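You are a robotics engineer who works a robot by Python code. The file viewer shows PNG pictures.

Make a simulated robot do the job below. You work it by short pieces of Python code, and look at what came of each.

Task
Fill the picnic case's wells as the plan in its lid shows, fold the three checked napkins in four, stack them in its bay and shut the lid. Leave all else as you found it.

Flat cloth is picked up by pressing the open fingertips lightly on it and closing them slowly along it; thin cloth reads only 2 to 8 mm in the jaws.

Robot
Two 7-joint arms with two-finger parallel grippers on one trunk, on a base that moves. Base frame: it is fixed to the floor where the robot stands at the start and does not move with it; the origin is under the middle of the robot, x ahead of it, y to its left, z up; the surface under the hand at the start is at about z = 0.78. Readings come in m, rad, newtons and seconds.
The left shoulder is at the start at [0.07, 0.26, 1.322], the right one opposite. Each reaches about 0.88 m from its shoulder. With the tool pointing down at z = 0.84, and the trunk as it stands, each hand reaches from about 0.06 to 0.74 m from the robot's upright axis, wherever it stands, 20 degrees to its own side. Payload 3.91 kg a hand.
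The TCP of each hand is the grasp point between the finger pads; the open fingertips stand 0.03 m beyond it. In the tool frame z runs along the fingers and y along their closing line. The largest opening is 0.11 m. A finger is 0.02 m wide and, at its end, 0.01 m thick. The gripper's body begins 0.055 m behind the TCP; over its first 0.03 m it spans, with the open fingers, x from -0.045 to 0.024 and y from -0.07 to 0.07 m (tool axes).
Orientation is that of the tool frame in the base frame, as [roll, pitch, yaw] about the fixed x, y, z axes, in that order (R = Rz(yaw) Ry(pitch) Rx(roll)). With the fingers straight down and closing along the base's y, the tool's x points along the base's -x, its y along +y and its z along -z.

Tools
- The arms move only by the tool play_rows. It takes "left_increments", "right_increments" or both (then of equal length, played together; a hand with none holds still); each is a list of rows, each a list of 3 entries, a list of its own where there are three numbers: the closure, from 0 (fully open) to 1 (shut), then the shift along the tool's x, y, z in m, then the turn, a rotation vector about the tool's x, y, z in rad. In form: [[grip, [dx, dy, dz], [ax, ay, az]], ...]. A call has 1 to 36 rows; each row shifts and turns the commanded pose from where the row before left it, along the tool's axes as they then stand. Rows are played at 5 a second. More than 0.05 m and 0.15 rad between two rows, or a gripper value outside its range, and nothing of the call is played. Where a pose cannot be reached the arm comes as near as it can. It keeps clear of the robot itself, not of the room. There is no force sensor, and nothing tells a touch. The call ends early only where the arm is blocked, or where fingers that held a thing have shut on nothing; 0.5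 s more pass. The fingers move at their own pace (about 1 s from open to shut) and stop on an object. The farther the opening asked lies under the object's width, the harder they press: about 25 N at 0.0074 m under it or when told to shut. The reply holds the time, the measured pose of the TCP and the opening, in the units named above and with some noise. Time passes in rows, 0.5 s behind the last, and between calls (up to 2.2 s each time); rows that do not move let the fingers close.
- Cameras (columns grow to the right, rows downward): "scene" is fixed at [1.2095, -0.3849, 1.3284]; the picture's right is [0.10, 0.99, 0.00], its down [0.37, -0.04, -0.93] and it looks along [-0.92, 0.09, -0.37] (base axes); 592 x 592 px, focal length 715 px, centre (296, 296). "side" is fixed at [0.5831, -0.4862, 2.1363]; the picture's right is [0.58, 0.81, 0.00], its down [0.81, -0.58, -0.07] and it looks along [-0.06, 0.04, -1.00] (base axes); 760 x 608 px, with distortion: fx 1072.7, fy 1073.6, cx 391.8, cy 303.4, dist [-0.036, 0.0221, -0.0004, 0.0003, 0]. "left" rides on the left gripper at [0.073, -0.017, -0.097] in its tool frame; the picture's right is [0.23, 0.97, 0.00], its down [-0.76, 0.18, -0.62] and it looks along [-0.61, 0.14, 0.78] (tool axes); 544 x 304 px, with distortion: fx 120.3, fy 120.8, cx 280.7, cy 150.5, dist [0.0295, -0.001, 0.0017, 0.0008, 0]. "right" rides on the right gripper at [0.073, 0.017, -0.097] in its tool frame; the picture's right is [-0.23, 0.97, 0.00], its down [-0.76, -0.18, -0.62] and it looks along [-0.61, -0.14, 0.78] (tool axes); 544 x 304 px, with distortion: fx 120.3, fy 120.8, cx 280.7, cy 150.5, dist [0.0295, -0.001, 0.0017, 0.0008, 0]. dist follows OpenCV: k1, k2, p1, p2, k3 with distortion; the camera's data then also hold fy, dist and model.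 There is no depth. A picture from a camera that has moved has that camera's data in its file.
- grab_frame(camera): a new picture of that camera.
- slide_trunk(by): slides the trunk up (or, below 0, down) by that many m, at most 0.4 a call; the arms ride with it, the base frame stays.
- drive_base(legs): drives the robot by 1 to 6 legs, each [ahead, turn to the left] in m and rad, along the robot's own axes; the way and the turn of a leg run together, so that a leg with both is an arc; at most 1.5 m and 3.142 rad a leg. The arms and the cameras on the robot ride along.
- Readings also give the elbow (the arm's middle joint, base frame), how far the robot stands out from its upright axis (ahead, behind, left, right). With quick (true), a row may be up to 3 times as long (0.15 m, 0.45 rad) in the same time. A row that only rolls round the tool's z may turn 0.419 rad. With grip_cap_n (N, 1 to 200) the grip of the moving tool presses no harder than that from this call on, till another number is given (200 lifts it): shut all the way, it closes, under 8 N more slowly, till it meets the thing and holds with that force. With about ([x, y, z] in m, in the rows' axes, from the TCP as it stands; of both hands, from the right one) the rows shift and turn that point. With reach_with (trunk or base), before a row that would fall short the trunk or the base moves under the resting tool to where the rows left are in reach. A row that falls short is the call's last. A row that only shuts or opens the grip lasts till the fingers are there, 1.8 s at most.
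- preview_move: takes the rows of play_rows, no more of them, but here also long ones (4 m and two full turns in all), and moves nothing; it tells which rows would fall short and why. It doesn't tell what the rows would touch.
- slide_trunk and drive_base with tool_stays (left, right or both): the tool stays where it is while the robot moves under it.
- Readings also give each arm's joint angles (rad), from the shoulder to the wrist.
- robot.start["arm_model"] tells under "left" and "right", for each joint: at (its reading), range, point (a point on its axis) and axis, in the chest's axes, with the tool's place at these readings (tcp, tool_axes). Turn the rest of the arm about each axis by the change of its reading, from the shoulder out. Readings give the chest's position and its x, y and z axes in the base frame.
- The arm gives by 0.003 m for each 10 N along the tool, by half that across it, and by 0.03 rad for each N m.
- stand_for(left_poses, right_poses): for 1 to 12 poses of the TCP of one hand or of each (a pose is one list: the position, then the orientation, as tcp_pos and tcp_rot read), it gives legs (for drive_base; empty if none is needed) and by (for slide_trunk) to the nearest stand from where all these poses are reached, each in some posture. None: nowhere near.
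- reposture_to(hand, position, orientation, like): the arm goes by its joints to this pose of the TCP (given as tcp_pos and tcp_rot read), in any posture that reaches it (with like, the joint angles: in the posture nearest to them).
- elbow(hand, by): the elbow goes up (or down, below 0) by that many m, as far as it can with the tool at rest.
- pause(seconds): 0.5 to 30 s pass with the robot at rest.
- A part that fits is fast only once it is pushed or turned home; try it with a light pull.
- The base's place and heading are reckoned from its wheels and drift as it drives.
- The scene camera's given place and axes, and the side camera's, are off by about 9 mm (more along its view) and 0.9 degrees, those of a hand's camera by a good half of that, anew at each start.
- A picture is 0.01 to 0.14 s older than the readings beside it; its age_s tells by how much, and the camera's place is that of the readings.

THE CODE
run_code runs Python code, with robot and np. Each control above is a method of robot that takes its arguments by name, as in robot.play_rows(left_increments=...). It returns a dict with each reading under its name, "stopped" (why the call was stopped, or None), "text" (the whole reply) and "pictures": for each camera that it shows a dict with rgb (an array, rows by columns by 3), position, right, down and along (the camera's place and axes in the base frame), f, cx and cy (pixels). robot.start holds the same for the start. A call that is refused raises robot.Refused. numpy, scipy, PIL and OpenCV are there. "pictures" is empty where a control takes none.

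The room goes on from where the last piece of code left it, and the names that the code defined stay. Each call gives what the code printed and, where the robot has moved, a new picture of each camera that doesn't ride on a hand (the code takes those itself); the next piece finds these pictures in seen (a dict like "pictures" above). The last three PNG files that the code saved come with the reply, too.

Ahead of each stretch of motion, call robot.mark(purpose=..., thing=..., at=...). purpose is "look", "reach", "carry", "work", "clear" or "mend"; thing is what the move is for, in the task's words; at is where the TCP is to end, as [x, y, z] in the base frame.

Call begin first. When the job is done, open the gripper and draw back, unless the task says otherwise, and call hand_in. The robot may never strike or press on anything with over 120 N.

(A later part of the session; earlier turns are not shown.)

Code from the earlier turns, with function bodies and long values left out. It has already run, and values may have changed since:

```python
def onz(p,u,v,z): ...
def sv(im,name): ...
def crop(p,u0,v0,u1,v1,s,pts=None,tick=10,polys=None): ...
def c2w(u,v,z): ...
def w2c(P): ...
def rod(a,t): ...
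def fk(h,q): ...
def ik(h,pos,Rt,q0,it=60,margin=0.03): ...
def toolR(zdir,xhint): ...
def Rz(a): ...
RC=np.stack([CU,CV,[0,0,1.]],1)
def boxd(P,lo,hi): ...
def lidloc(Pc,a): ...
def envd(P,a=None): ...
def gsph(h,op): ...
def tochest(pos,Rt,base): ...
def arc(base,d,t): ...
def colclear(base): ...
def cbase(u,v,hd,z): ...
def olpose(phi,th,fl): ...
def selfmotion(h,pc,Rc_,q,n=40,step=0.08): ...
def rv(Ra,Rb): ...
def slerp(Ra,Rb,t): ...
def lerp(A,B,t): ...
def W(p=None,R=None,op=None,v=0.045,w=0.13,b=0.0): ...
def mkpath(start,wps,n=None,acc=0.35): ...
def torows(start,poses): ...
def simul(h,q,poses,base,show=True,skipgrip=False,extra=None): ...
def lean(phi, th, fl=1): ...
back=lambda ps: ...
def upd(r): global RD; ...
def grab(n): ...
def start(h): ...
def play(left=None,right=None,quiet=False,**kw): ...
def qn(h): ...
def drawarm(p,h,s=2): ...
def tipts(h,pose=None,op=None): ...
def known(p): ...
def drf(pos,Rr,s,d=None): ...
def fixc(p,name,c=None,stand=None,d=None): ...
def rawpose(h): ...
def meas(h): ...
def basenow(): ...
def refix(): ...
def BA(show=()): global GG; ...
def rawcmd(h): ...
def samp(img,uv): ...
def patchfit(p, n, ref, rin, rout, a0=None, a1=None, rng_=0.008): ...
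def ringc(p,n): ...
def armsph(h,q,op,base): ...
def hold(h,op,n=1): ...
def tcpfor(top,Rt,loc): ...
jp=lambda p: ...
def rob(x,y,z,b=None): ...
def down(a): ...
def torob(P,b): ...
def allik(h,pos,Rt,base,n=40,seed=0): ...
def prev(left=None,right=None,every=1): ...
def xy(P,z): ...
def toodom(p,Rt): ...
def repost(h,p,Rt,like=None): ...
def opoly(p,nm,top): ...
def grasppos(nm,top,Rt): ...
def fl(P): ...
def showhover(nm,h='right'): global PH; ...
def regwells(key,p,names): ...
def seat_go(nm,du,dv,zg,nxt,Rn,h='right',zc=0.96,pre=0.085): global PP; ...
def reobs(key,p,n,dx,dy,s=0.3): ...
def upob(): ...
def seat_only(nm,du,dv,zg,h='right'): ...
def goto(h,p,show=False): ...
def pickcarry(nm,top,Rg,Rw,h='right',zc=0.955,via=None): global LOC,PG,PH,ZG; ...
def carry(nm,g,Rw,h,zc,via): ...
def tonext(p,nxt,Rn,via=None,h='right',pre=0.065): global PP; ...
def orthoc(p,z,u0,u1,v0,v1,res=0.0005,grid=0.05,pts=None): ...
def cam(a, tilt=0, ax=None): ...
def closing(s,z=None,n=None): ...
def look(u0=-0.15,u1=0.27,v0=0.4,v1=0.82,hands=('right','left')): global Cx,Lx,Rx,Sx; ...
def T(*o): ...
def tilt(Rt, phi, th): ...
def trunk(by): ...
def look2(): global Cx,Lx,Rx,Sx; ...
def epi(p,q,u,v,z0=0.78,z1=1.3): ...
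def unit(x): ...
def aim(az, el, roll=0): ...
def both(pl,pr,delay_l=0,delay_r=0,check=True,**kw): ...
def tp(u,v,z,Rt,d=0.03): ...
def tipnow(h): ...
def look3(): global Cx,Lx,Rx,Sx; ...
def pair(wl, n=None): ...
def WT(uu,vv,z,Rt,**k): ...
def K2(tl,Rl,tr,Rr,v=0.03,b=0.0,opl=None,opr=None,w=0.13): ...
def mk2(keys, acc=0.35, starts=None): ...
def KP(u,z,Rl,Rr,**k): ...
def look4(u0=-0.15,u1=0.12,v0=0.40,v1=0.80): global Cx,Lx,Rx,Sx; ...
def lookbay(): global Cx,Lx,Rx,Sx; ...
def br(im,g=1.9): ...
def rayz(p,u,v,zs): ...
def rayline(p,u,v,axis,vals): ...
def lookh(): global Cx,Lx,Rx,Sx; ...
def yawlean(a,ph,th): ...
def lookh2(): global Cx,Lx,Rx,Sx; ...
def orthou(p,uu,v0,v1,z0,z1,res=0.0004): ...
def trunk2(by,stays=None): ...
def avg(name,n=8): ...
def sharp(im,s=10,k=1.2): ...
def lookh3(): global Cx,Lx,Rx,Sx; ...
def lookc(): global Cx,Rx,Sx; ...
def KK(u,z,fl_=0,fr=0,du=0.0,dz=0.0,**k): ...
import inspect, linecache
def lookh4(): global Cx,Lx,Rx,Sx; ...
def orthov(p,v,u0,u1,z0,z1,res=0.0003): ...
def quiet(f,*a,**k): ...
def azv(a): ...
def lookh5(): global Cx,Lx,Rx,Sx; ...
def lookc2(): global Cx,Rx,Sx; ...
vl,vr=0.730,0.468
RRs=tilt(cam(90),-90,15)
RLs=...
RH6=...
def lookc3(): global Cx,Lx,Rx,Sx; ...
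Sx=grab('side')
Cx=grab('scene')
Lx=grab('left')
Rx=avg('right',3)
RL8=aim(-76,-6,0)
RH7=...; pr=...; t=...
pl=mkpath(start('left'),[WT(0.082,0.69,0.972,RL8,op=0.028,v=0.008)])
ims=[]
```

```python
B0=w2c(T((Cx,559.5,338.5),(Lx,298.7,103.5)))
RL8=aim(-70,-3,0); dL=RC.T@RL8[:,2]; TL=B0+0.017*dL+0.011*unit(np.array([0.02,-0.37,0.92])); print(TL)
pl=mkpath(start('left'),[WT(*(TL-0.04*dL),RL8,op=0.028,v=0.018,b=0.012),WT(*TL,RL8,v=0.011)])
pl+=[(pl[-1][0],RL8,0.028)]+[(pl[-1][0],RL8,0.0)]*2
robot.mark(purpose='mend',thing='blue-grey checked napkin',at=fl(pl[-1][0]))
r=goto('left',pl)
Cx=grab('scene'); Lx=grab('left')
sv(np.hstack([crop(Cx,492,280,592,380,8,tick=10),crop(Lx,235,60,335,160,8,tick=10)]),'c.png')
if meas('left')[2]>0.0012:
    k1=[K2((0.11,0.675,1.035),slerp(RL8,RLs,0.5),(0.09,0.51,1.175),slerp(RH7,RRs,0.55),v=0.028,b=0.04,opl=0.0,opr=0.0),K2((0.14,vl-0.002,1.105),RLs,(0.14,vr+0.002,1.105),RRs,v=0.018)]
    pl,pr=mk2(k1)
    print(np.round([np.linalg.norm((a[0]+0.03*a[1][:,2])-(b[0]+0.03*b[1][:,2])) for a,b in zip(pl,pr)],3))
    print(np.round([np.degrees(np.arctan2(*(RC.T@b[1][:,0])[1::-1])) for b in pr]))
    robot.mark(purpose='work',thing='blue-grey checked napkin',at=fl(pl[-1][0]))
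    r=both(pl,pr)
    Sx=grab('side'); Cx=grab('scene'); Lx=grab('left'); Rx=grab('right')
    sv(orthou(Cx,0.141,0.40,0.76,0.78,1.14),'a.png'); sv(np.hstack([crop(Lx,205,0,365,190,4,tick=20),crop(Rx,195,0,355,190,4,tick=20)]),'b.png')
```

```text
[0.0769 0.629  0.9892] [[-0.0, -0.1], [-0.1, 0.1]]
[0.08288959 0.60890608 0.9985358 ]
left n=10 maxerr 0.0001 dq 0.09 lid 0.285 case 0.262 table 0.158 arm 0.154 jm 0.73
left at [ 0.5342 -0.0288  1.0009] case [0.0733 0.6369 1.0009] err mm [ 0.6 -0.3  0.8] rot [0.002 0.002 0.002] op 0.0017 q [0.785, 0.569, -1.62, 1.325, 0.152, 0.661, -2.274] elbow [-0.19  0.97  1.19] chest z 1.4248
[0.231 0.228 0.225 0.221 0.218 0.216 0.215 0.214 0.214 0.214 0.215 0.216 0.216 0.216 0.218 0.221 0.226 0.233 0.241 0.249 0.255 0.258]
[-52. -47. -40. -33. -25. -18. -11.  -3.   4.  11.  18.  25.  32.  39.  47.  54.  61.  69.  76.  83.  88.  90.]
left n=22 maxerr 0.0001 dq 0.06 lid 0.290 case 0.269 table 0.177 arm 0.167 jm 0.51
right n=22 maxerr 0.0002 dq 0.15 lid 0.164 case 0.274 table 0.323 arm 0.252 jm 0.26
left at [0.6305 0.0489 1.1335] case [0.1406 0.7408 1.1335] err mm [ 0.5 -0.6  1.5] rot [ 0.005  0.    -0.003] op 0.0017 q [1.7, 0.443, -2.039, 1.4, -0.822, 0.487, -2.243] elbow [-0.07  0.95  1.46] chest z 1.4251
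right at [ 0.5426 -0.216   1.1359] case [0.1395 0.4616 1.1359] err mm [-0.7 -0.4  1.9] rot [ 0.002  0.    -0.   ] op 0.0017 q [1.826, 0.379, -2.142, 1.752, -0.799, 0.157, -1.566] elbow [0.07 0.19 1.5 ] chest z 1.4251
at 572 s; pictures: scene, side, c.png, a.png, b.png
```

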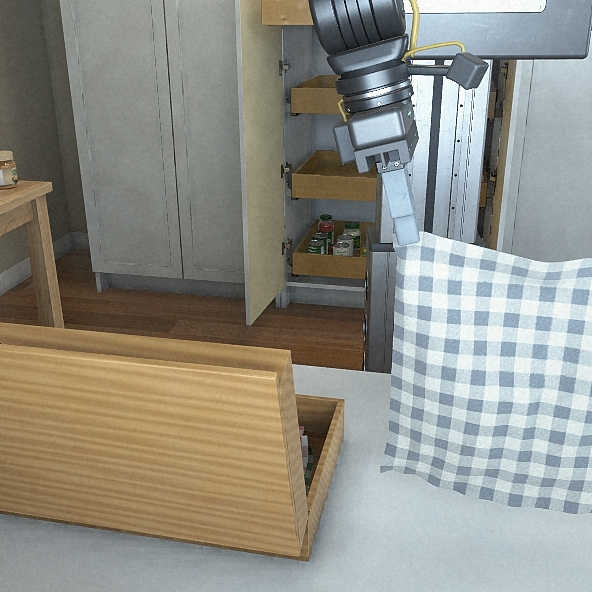

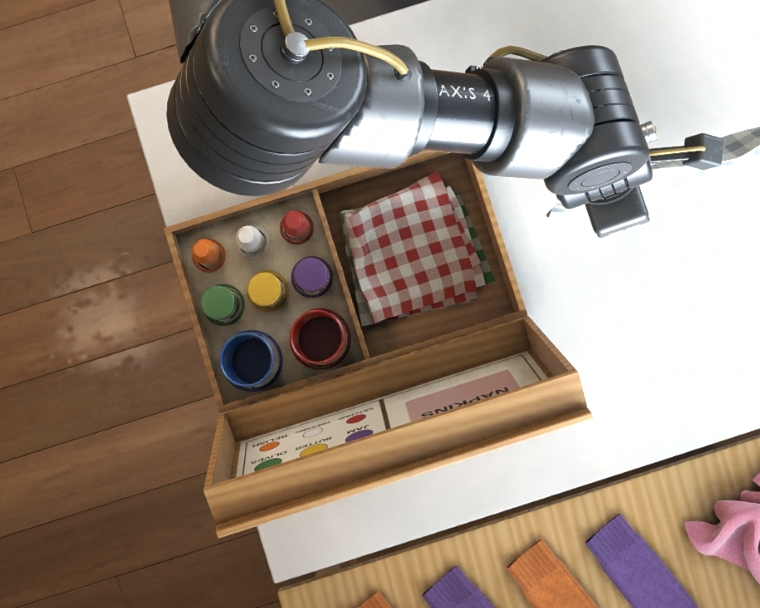

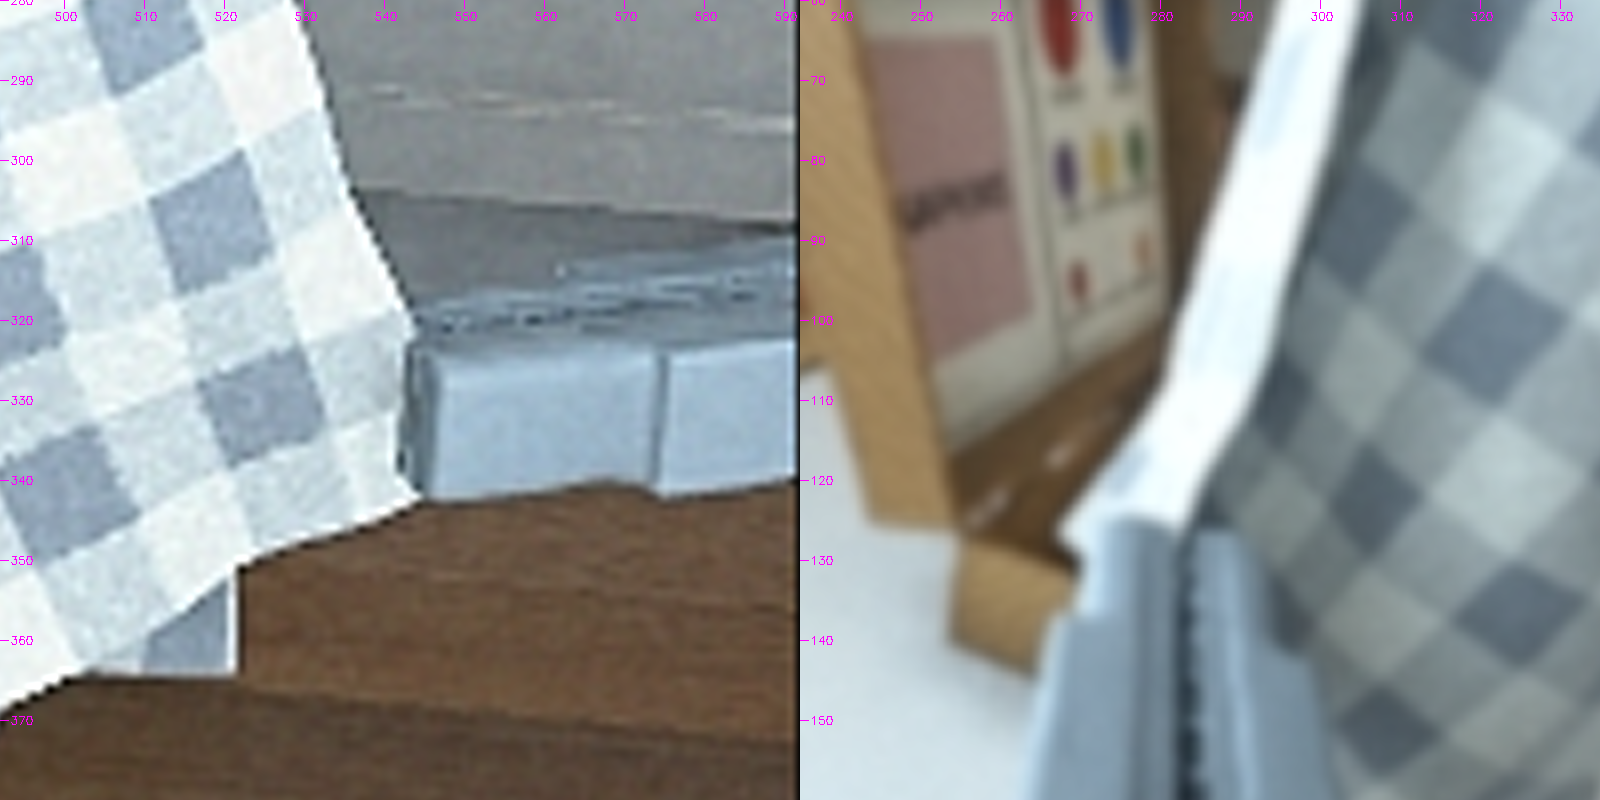

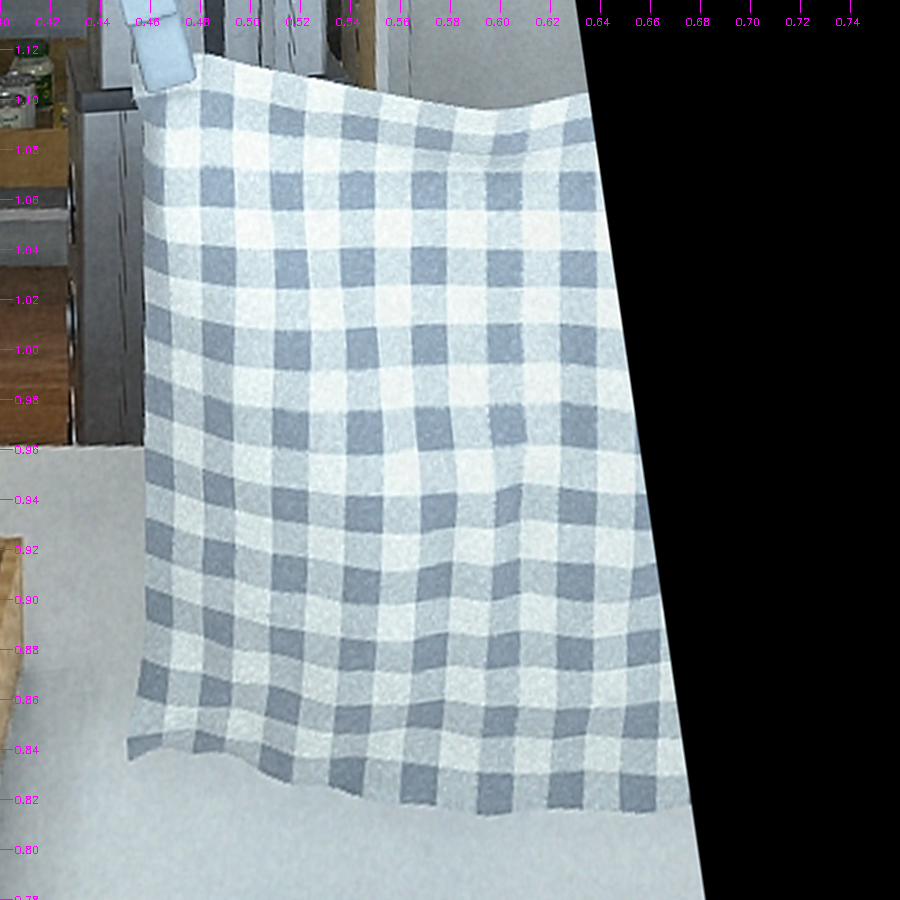

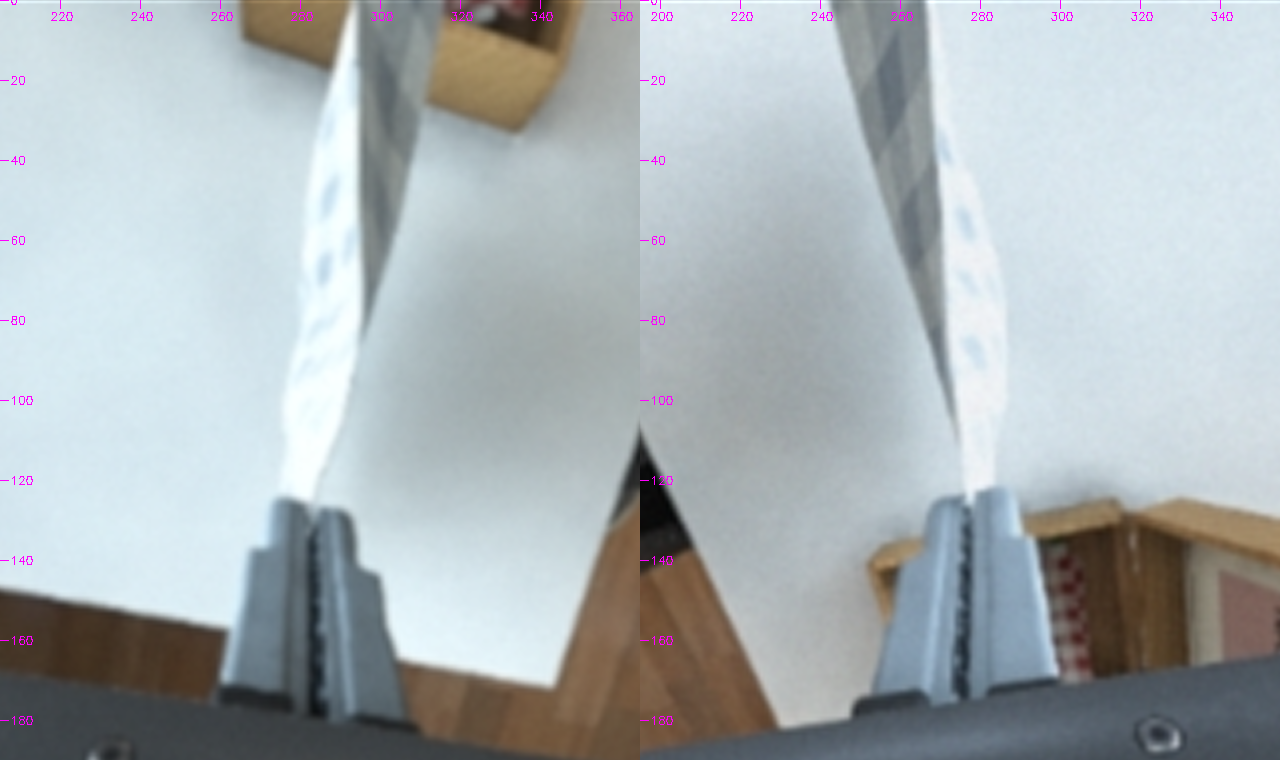

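```python
vl,vr=0.735,0.469
k2=[KK(0.108,1.048,-3,-3,dz=0.002,v=0.022,b=0.03),KK(0.005,0.990,-8,-8,dz=0.002,v=0.022,b=0.03),KK(-0.090,0.945,-10,-10,dz=0.002,v=0.02)]
pl,pr=mk2(k2)
robot.mark(purpose='work',thing='blue-grey checked napkin',at=fl(pr[-1][0]))
r=both(pl,pr)
look4(-0.15,0.18,0.40,0.80)
im=orthoc(Sx,0.783,-0.15,0.18,0.40,0.80,res=0.0003); sv(np.clip(255*(im/255.)**2.5,0,255).astype(np.uint8),'a.png')
```

```text
left n=15 maxerr 0.0000 dq 0.07 lid 0.374 case 0.366 table 0.163 arm 0.303 jm 0.40
right n=15 maxerr 0.0001 dq 0.08 lid 0.158 case 0.149 table 0.162 arm 0.239 jm 0.24
left at [0.4095 0.1282 0.9744] case [-0.094   0.7474  0.9744] err mm [ 0.4 -1.   0.8] rot [ 0.003 -0.002 -0.005] op 0.0017 q [1.314, 0.833, -2.175, 2.101, -0.429, -0.346, -2.438] elbow [-0.19  1.06  1.34] chest z 1.4246
right at [ 0.319  -0.1442  0.9764] case [-0.0954  0.4604  0.9764] err mm [-0.6 -0.7  2.9] rot [0.004 0.    0.001] op 0.0017 q [1.333, 0.148, -2.218, 2.232, -0.976, -0.881, -1.056] elbow [0.07 0.27 1.32] chest z 1.4246
at 575 s; pictures: scene, side, b.png, a.png
```

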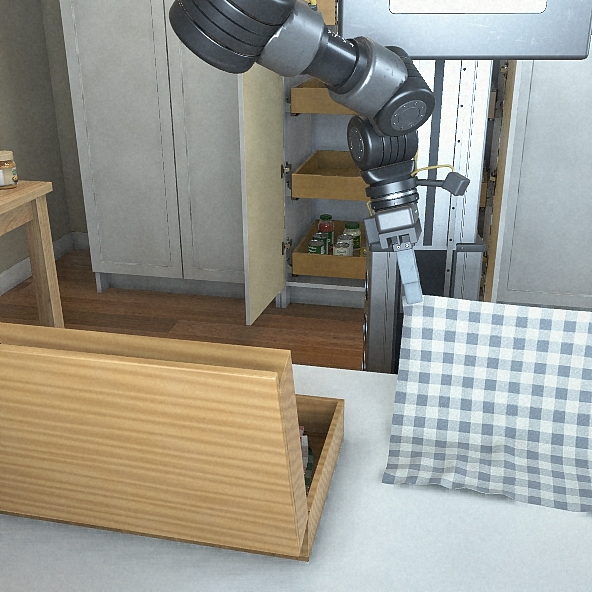

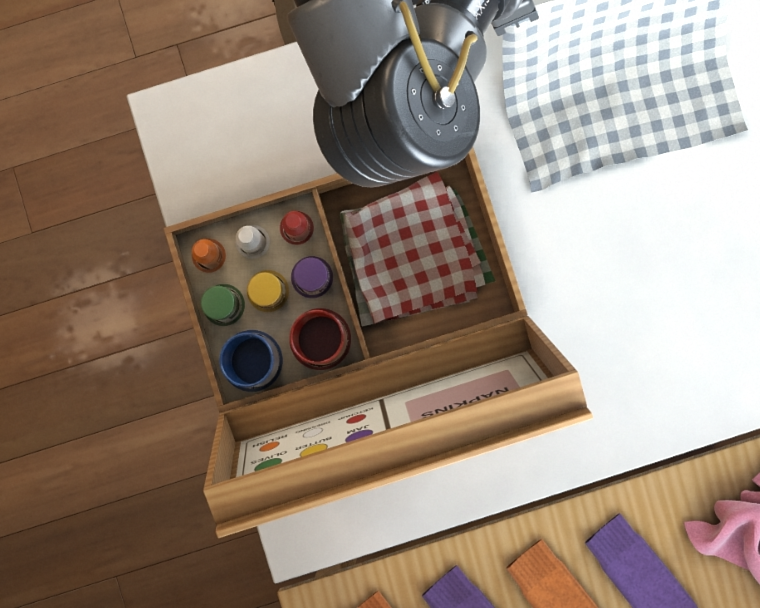

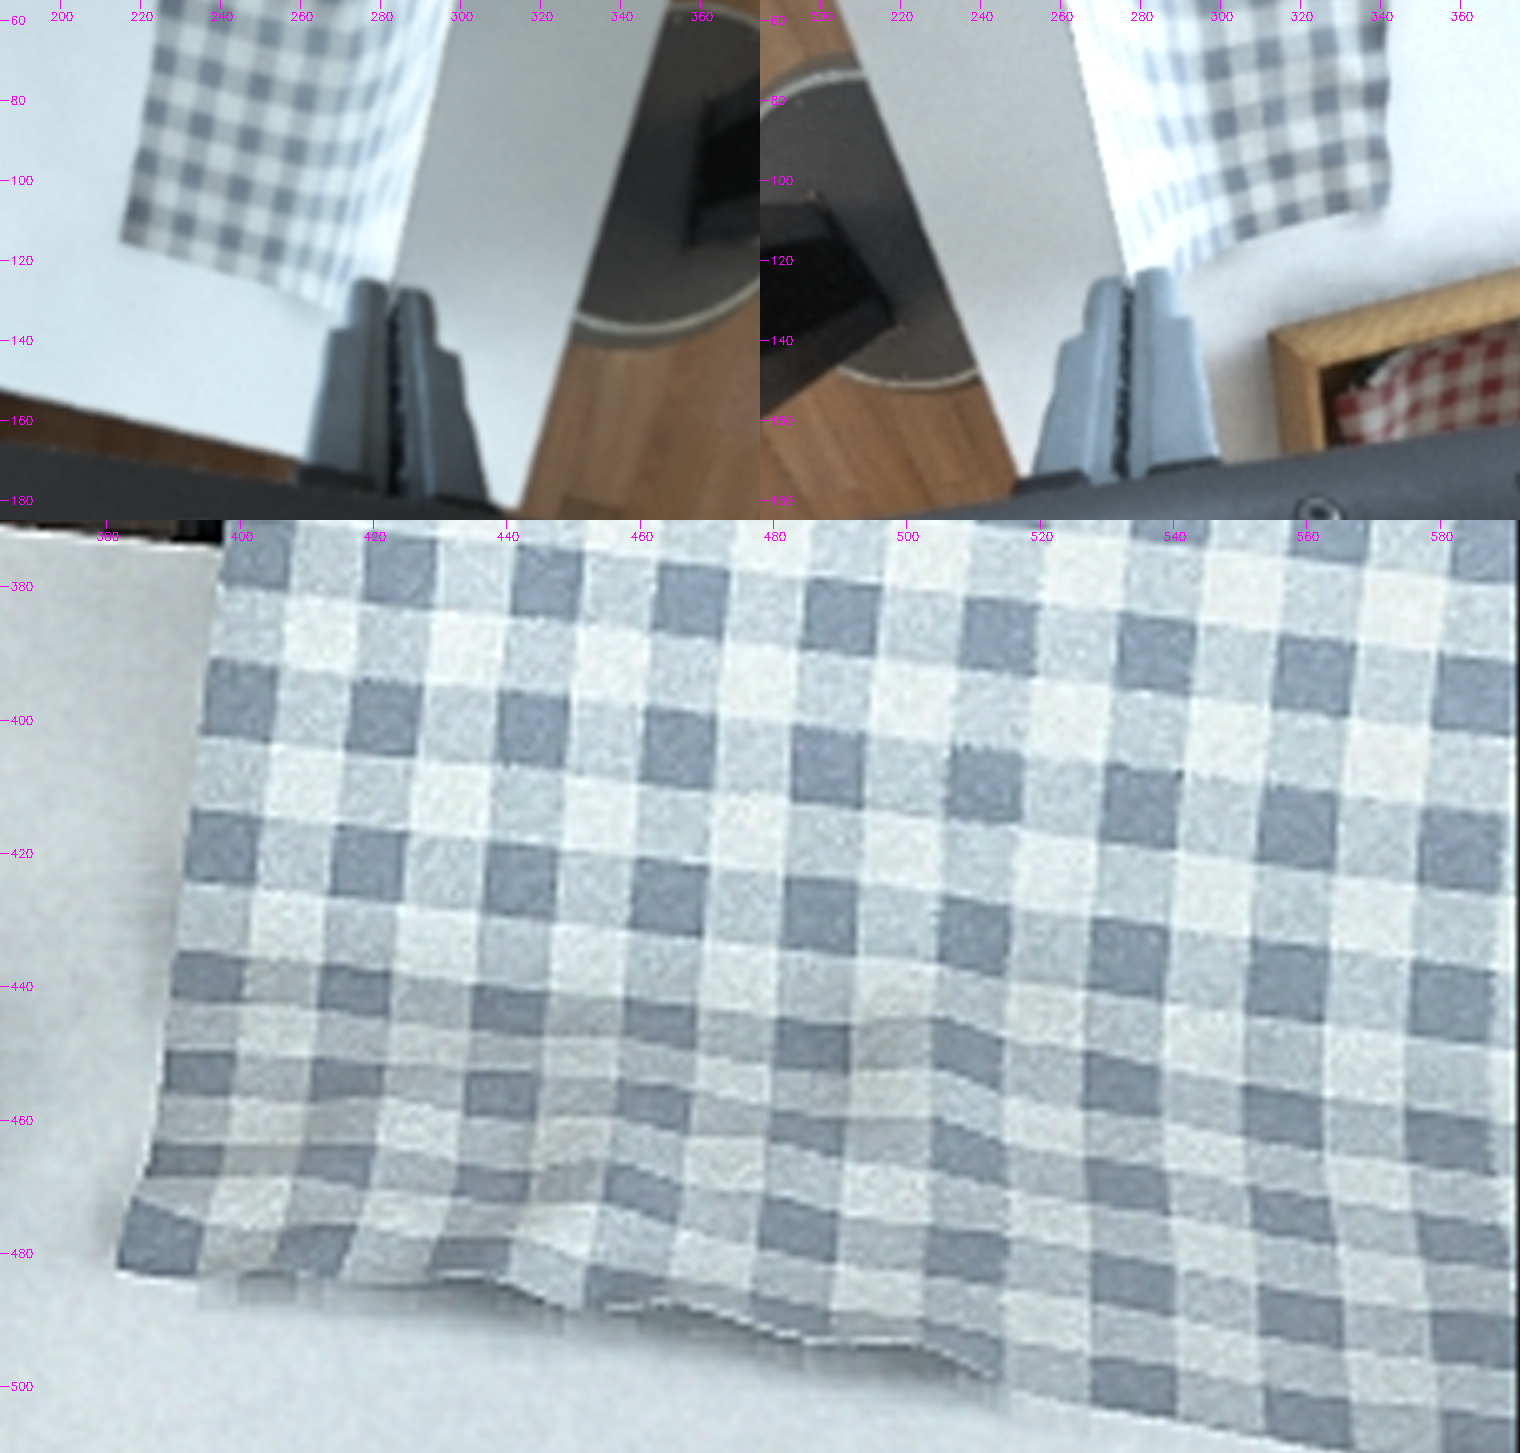

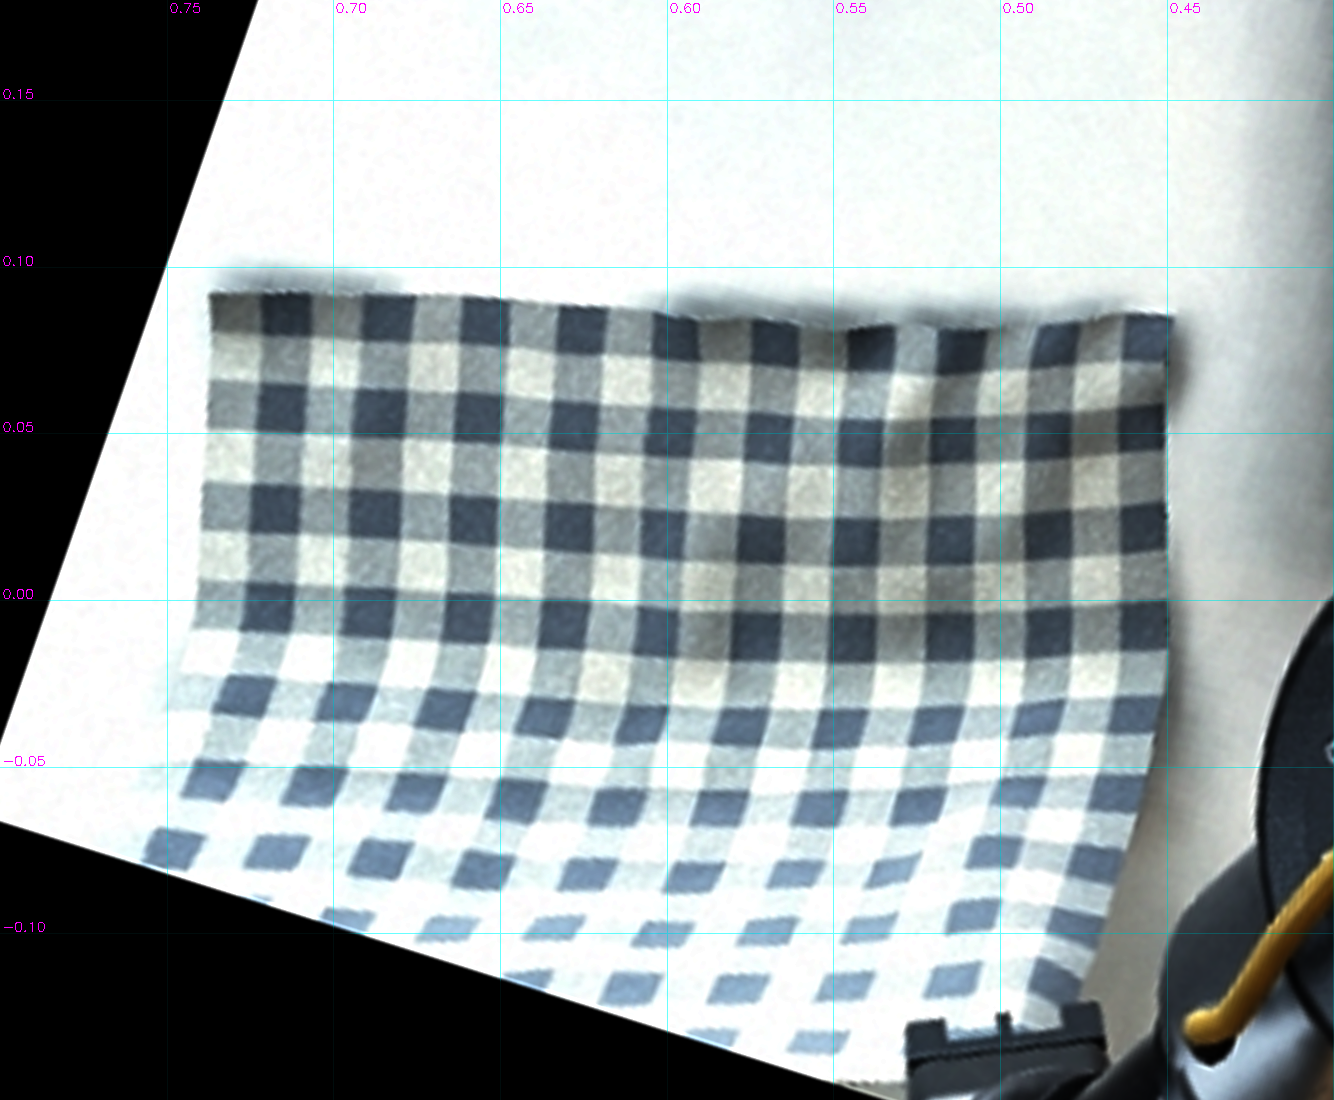

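```python
vl,vr=0.728,0.462
k3=[KK(-0.064,0.910,-1,-1,du=0.003,dz=0.002,v=0.02,b=0.02),KK(-0.002,0.890,0,7,du=0.004,dz=0.002,v=0.02,b=0.03),KK(0.036,0.850,3,15,du=0.005,dz=0.001,v=0.018,b=0.015),KK(0.047,0.825,6,18,du=0.005,v=0.016,b=0.01),KK(0.056,0.799,8,21,du=0.005,v=0.012)]
pl,pr=mk2(k3)
robot.mark(purpose='work',thing='blue-grey checked napkin',at=fl(pr[-1][0]))
r=both(pl,pr)
look4(-0.15,0.18,0.40,0.80)
im=orthoc(Sx,0.787,-0.10,0.13,0.42,0.78,res=0.00025,grid=0.02); sv(np.clip(255*(im/255.)**2.5,0,255).astype(np.uint8),'a.png')
iml=orthoc(Lx,0.787,-0.08,0.12,0.62,0.78,res=0.00025,grid=0.02); imr=orthoc(Rx,0.787,-0.08,0.12,0.42,0.58,res=0.00025,grid=0.02)
sv(np.clip(255*(np.hstack([iml,imr])/255.)**1.8,0,255).astype(np.uint8),'c.png')
```

```text
left n=14 maxerr 0.0001 dq 0.12 lid 0.342 case 0.322 table 0.015 arm 0.163 jm 0.34
right n=14 maxerr 0.0001 dq 0.16 lid 0.086 case 0.025 table 0.015 arm 0.100 jm 0.33
left at [0.56   0.0725 0.8264] case [0.0663 0.7413 0.8264] err mm [ 1.5 -0.4  0.7] rot [ 0.009  0.001 -0.001] op 0.0017 q [1.105, 0.216, -2.208, 0.784, -0.555, 0.564, -2.461] elbow [-0.08  0.87  1.24] chest z 1.4246
right at [ 0.4646 -0.1984  0.8281] case [0.0599 0.4541 0.8281] err mm [-1.5  0.3  2. ] rot [0. 0. 0.] op 0.0017 q [1.121, 0.178, -2.176, 1.0, -0.675, 0.387, -1.941] elbow [0.04 0.26 1.25] chest z 1.4246
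at 579 s; pictures: scene, side, b.png, a.png, c.png
```

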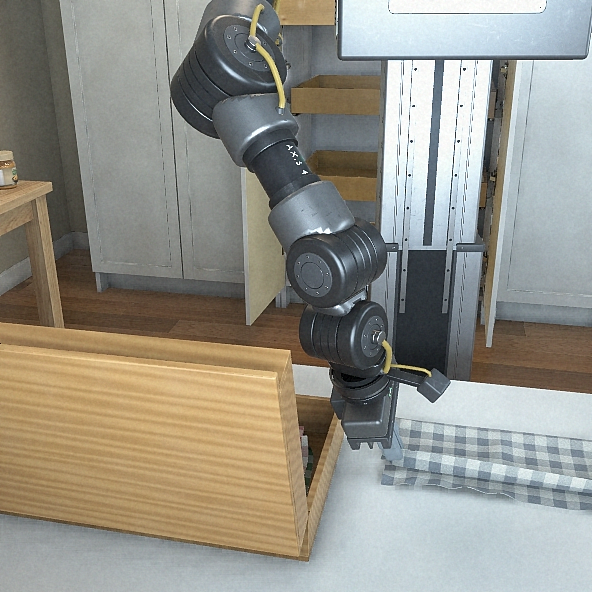

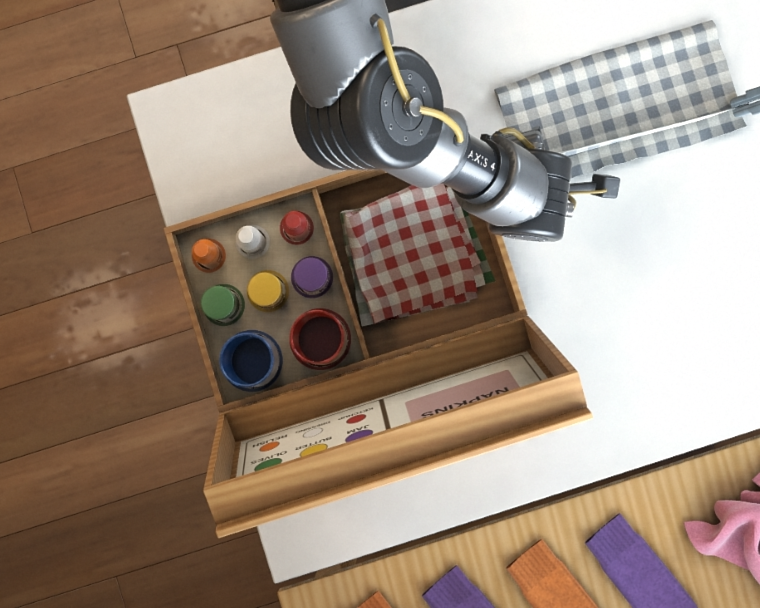

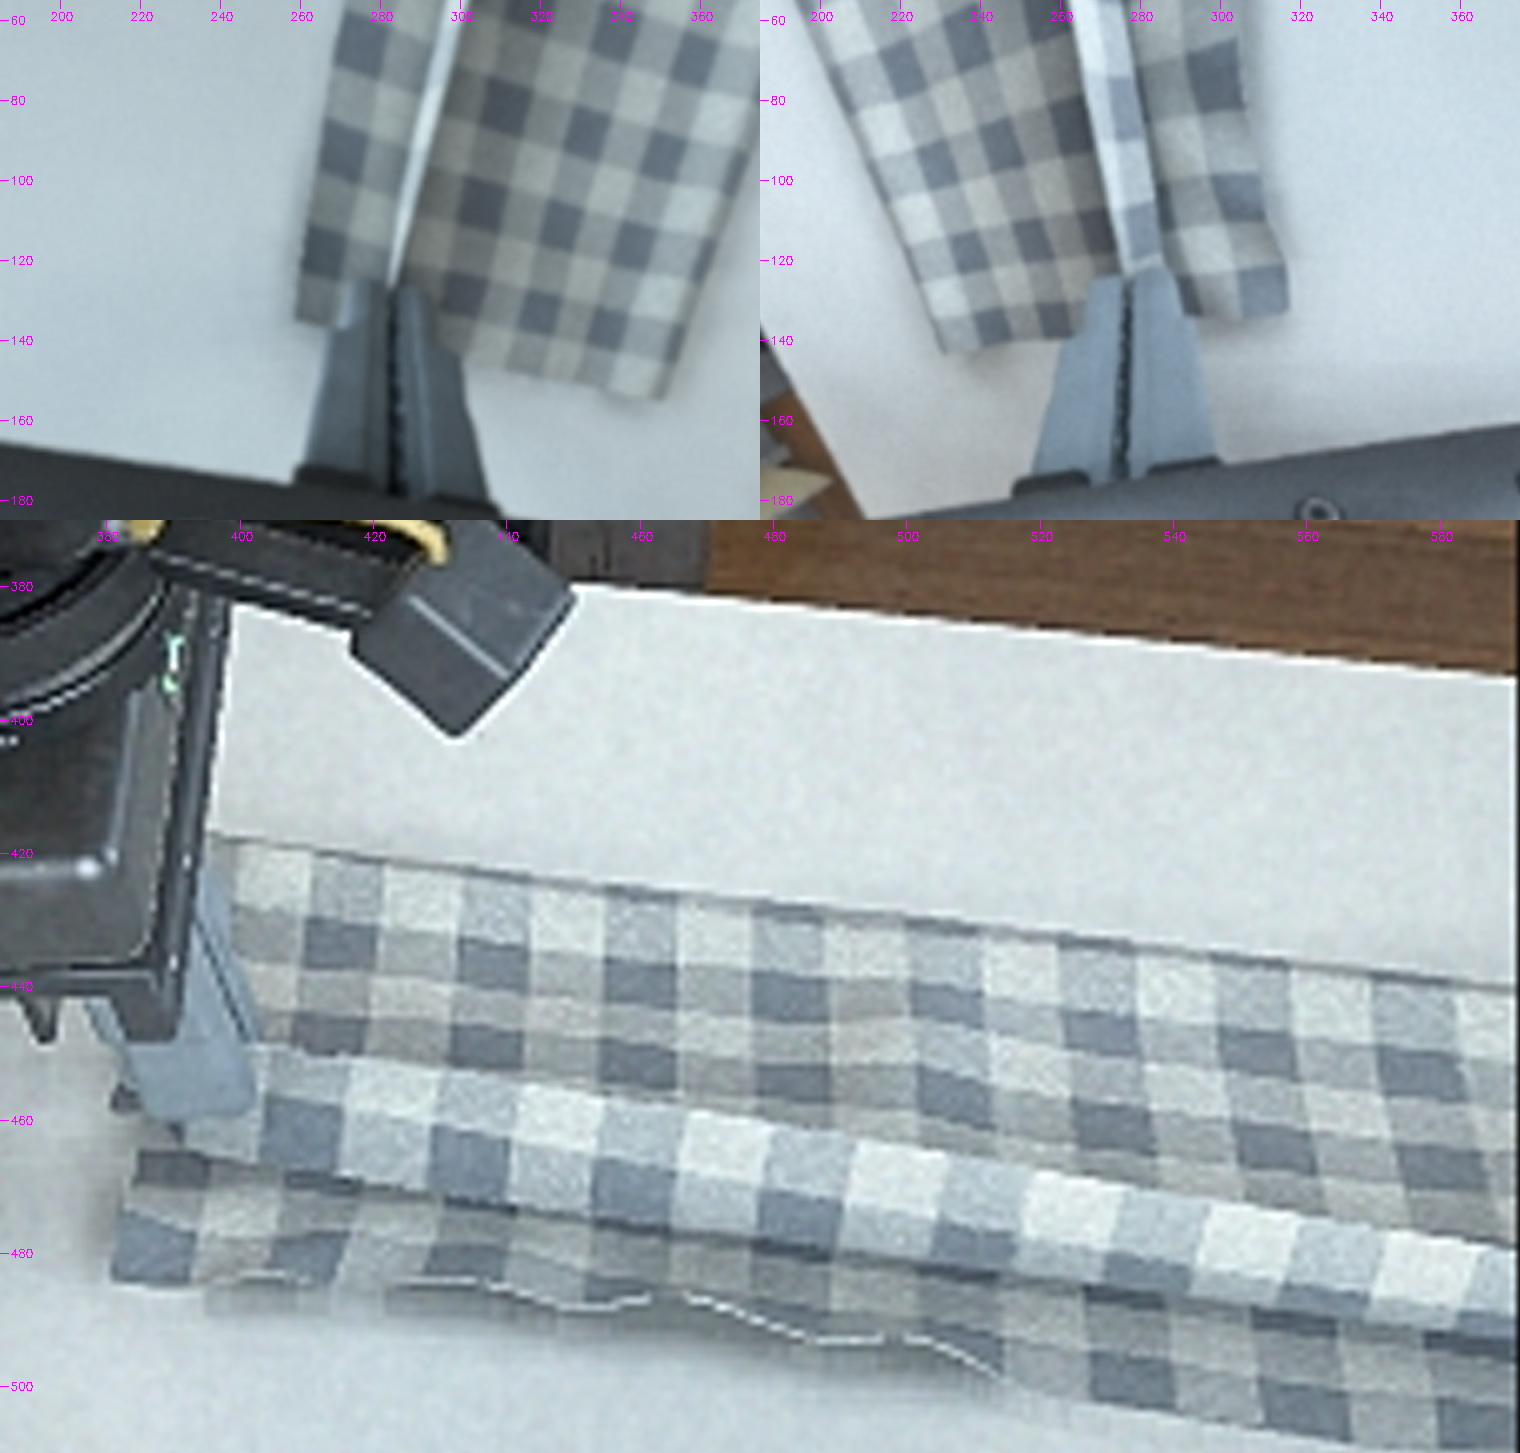

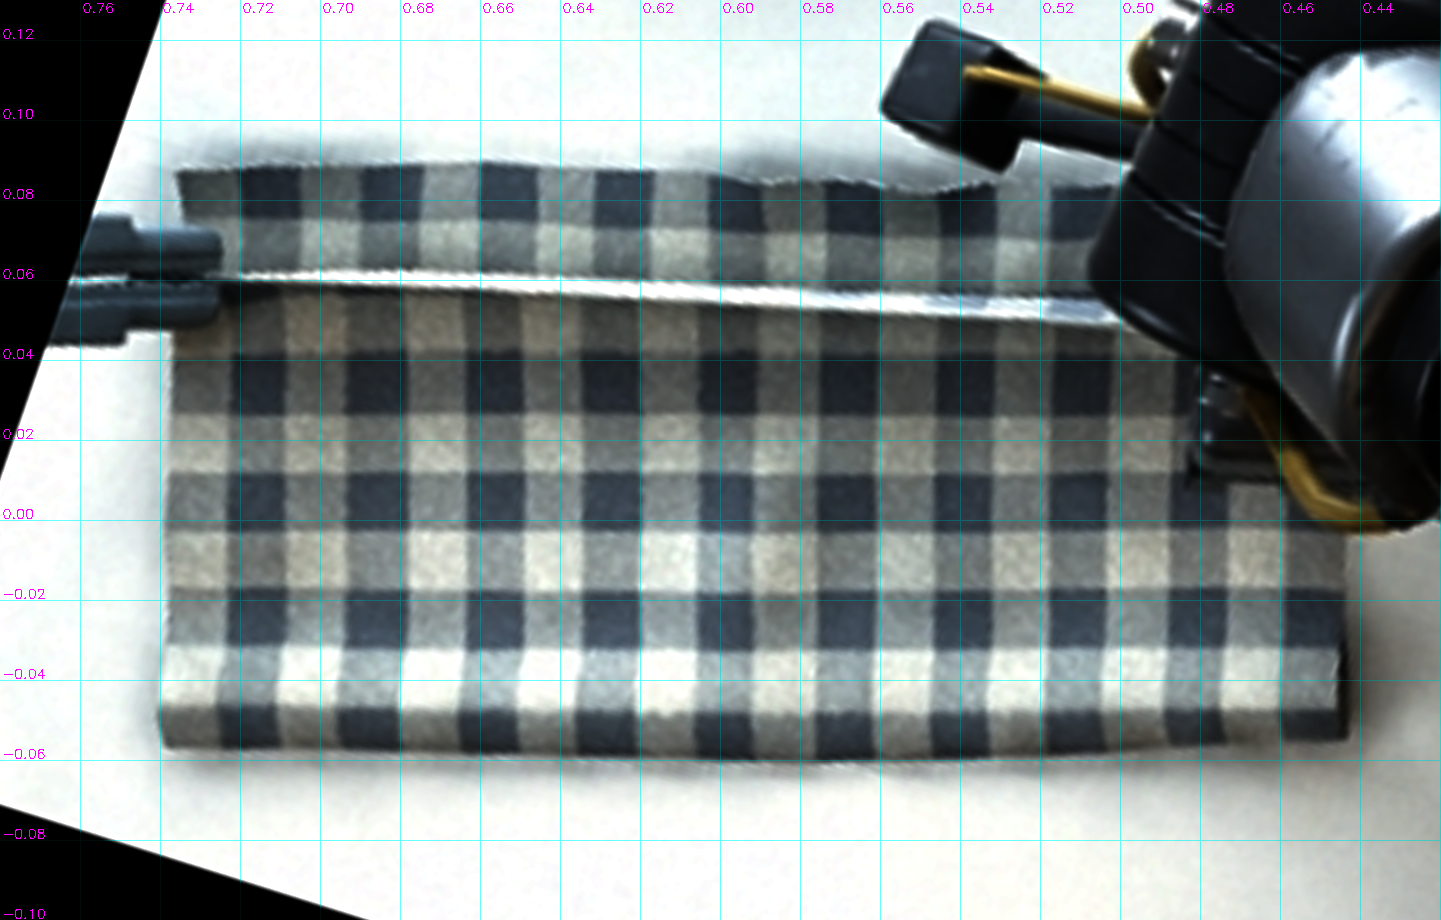

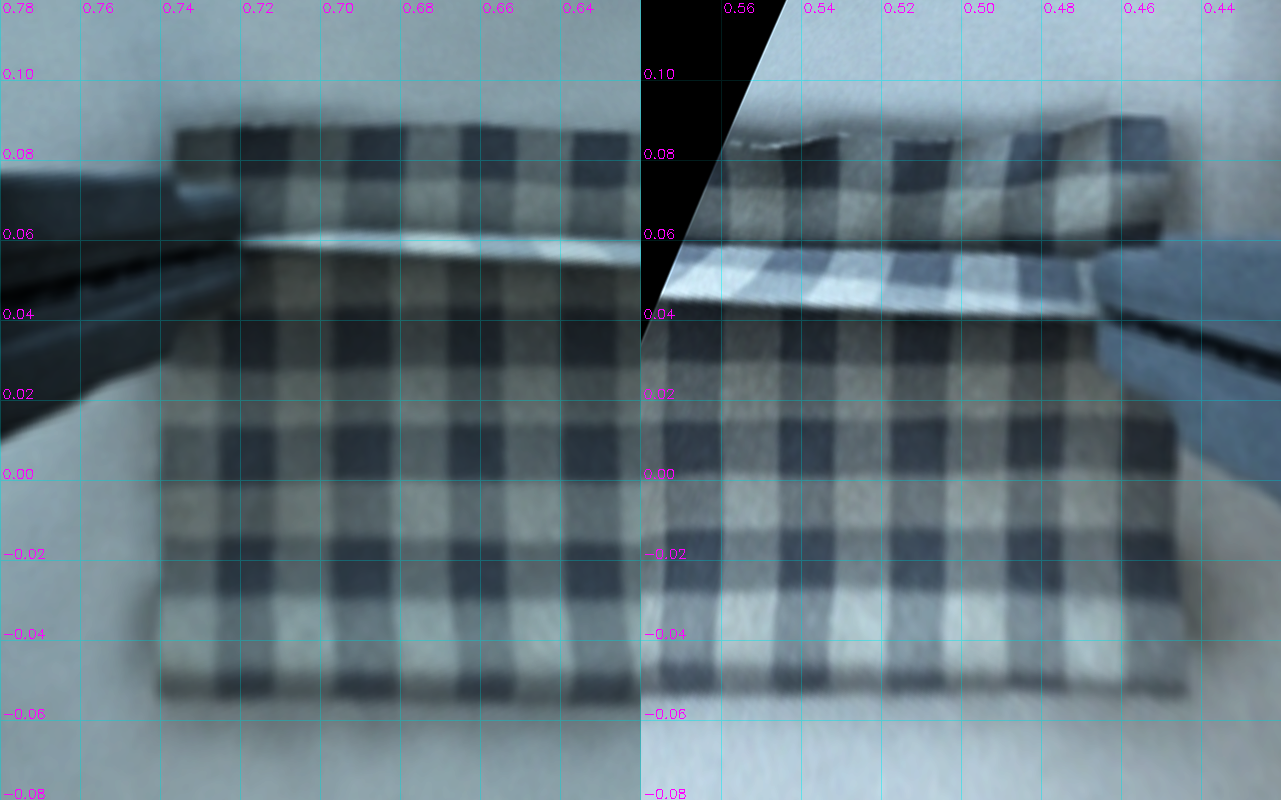

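```python
sl,sr=start('left'),start('right')
pl=[(sl[0],sl[1],0.014)]; pr=[(sr[0],sr[1],0.014)]
ks=[K2((0.081,vl+0.004,0.803),tilt(RLs,0,4),(0.074,vr,0.803),tilt(RRs,0,21),v=0.008,opl=0.028,opr=0.028,b=0.004),
    K2((0.091,vl+0.02,0.835),tilt(RLs,0,0),(0.082,vr+0.004,0.835),tilt(RRs,0,16),v=0.02,opl=0.03,opr=0.03)]
a,b=mk2(ks,starts=dict(left=pl[-1],right=pr[-1])); pl+=a; pr+=b
pl=pl+mkpath(pl[-1],[WT(0.06,0.82,0.93,tilt(cam(-90),90,35),op=0.05,v=0.035)])
pr=pr+mkpath(pr[-1],[WT(0.064,0.505,0.865,tilt(cam(60),-90,8),op=0.045,v=0.035,b=0.03),W(c2w(0.015,0.59,0.85),cam(1),op=0.072,v=0.03)])
robot.mark(purpose='reach',thing='blue-grey checked napkin',at=fl(pr[-1][0]))
r=both(pl,pr)
look4(-0.15,0.18,0.40,0.80)
im=orthoc(Sx,0.786,-0.10,0.13,0.42,0.78,res=0.00025,grid=0.02); sv(np.clip(255*(im/255.)**2.5,0,255).astype(np.uint8),'a.png')
im=orthoc(Rx,0.785,-0.08,0.11,0.43,0.76,res=0.00025,grid=0.01); sv(np.clip(255*(im/255.)**1.8,0,255).astype(np.uint8),'c.png')
```

```text
left n=22 maxerr 0.0001 dq 0.09 lid 0.342 case 0.322 table 0.014 arm 0.163 jm 0.35
right n=22 maxerr 0.0001 dq 0.16 lid 0.069 case 0.025 table 0.012 arm 0.082 jm 0.26
left at [0.5841 0.1655 0.9559] case [0.0603 0.8371 0.9559] err mm [ 0.2 -0.2  1.3] rot [ 0.001 -0.004  0.001] op 0.0484 q [1.346, 0.639, -2.14, 1.262, -0.524, 0.548, -2.552] elbow [-0.13  1.01  1.34] chest z 1.426
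right at [ 0.4623 -0.0553  0.8522] case [0.0133 0.5894 0.8522] err mm [-1.8 -0.1  2.2] rot [-0.    -0.005 -0.   ] op 0.0708 q [0.997, -0.141, -1.799, 0.963, -1.122, -0.379, -0.314] elbow [-0.01  0.38  1.22] chest z 1.426
at 584 s; pictures: scene, side, b.png, a.png, c.png
```

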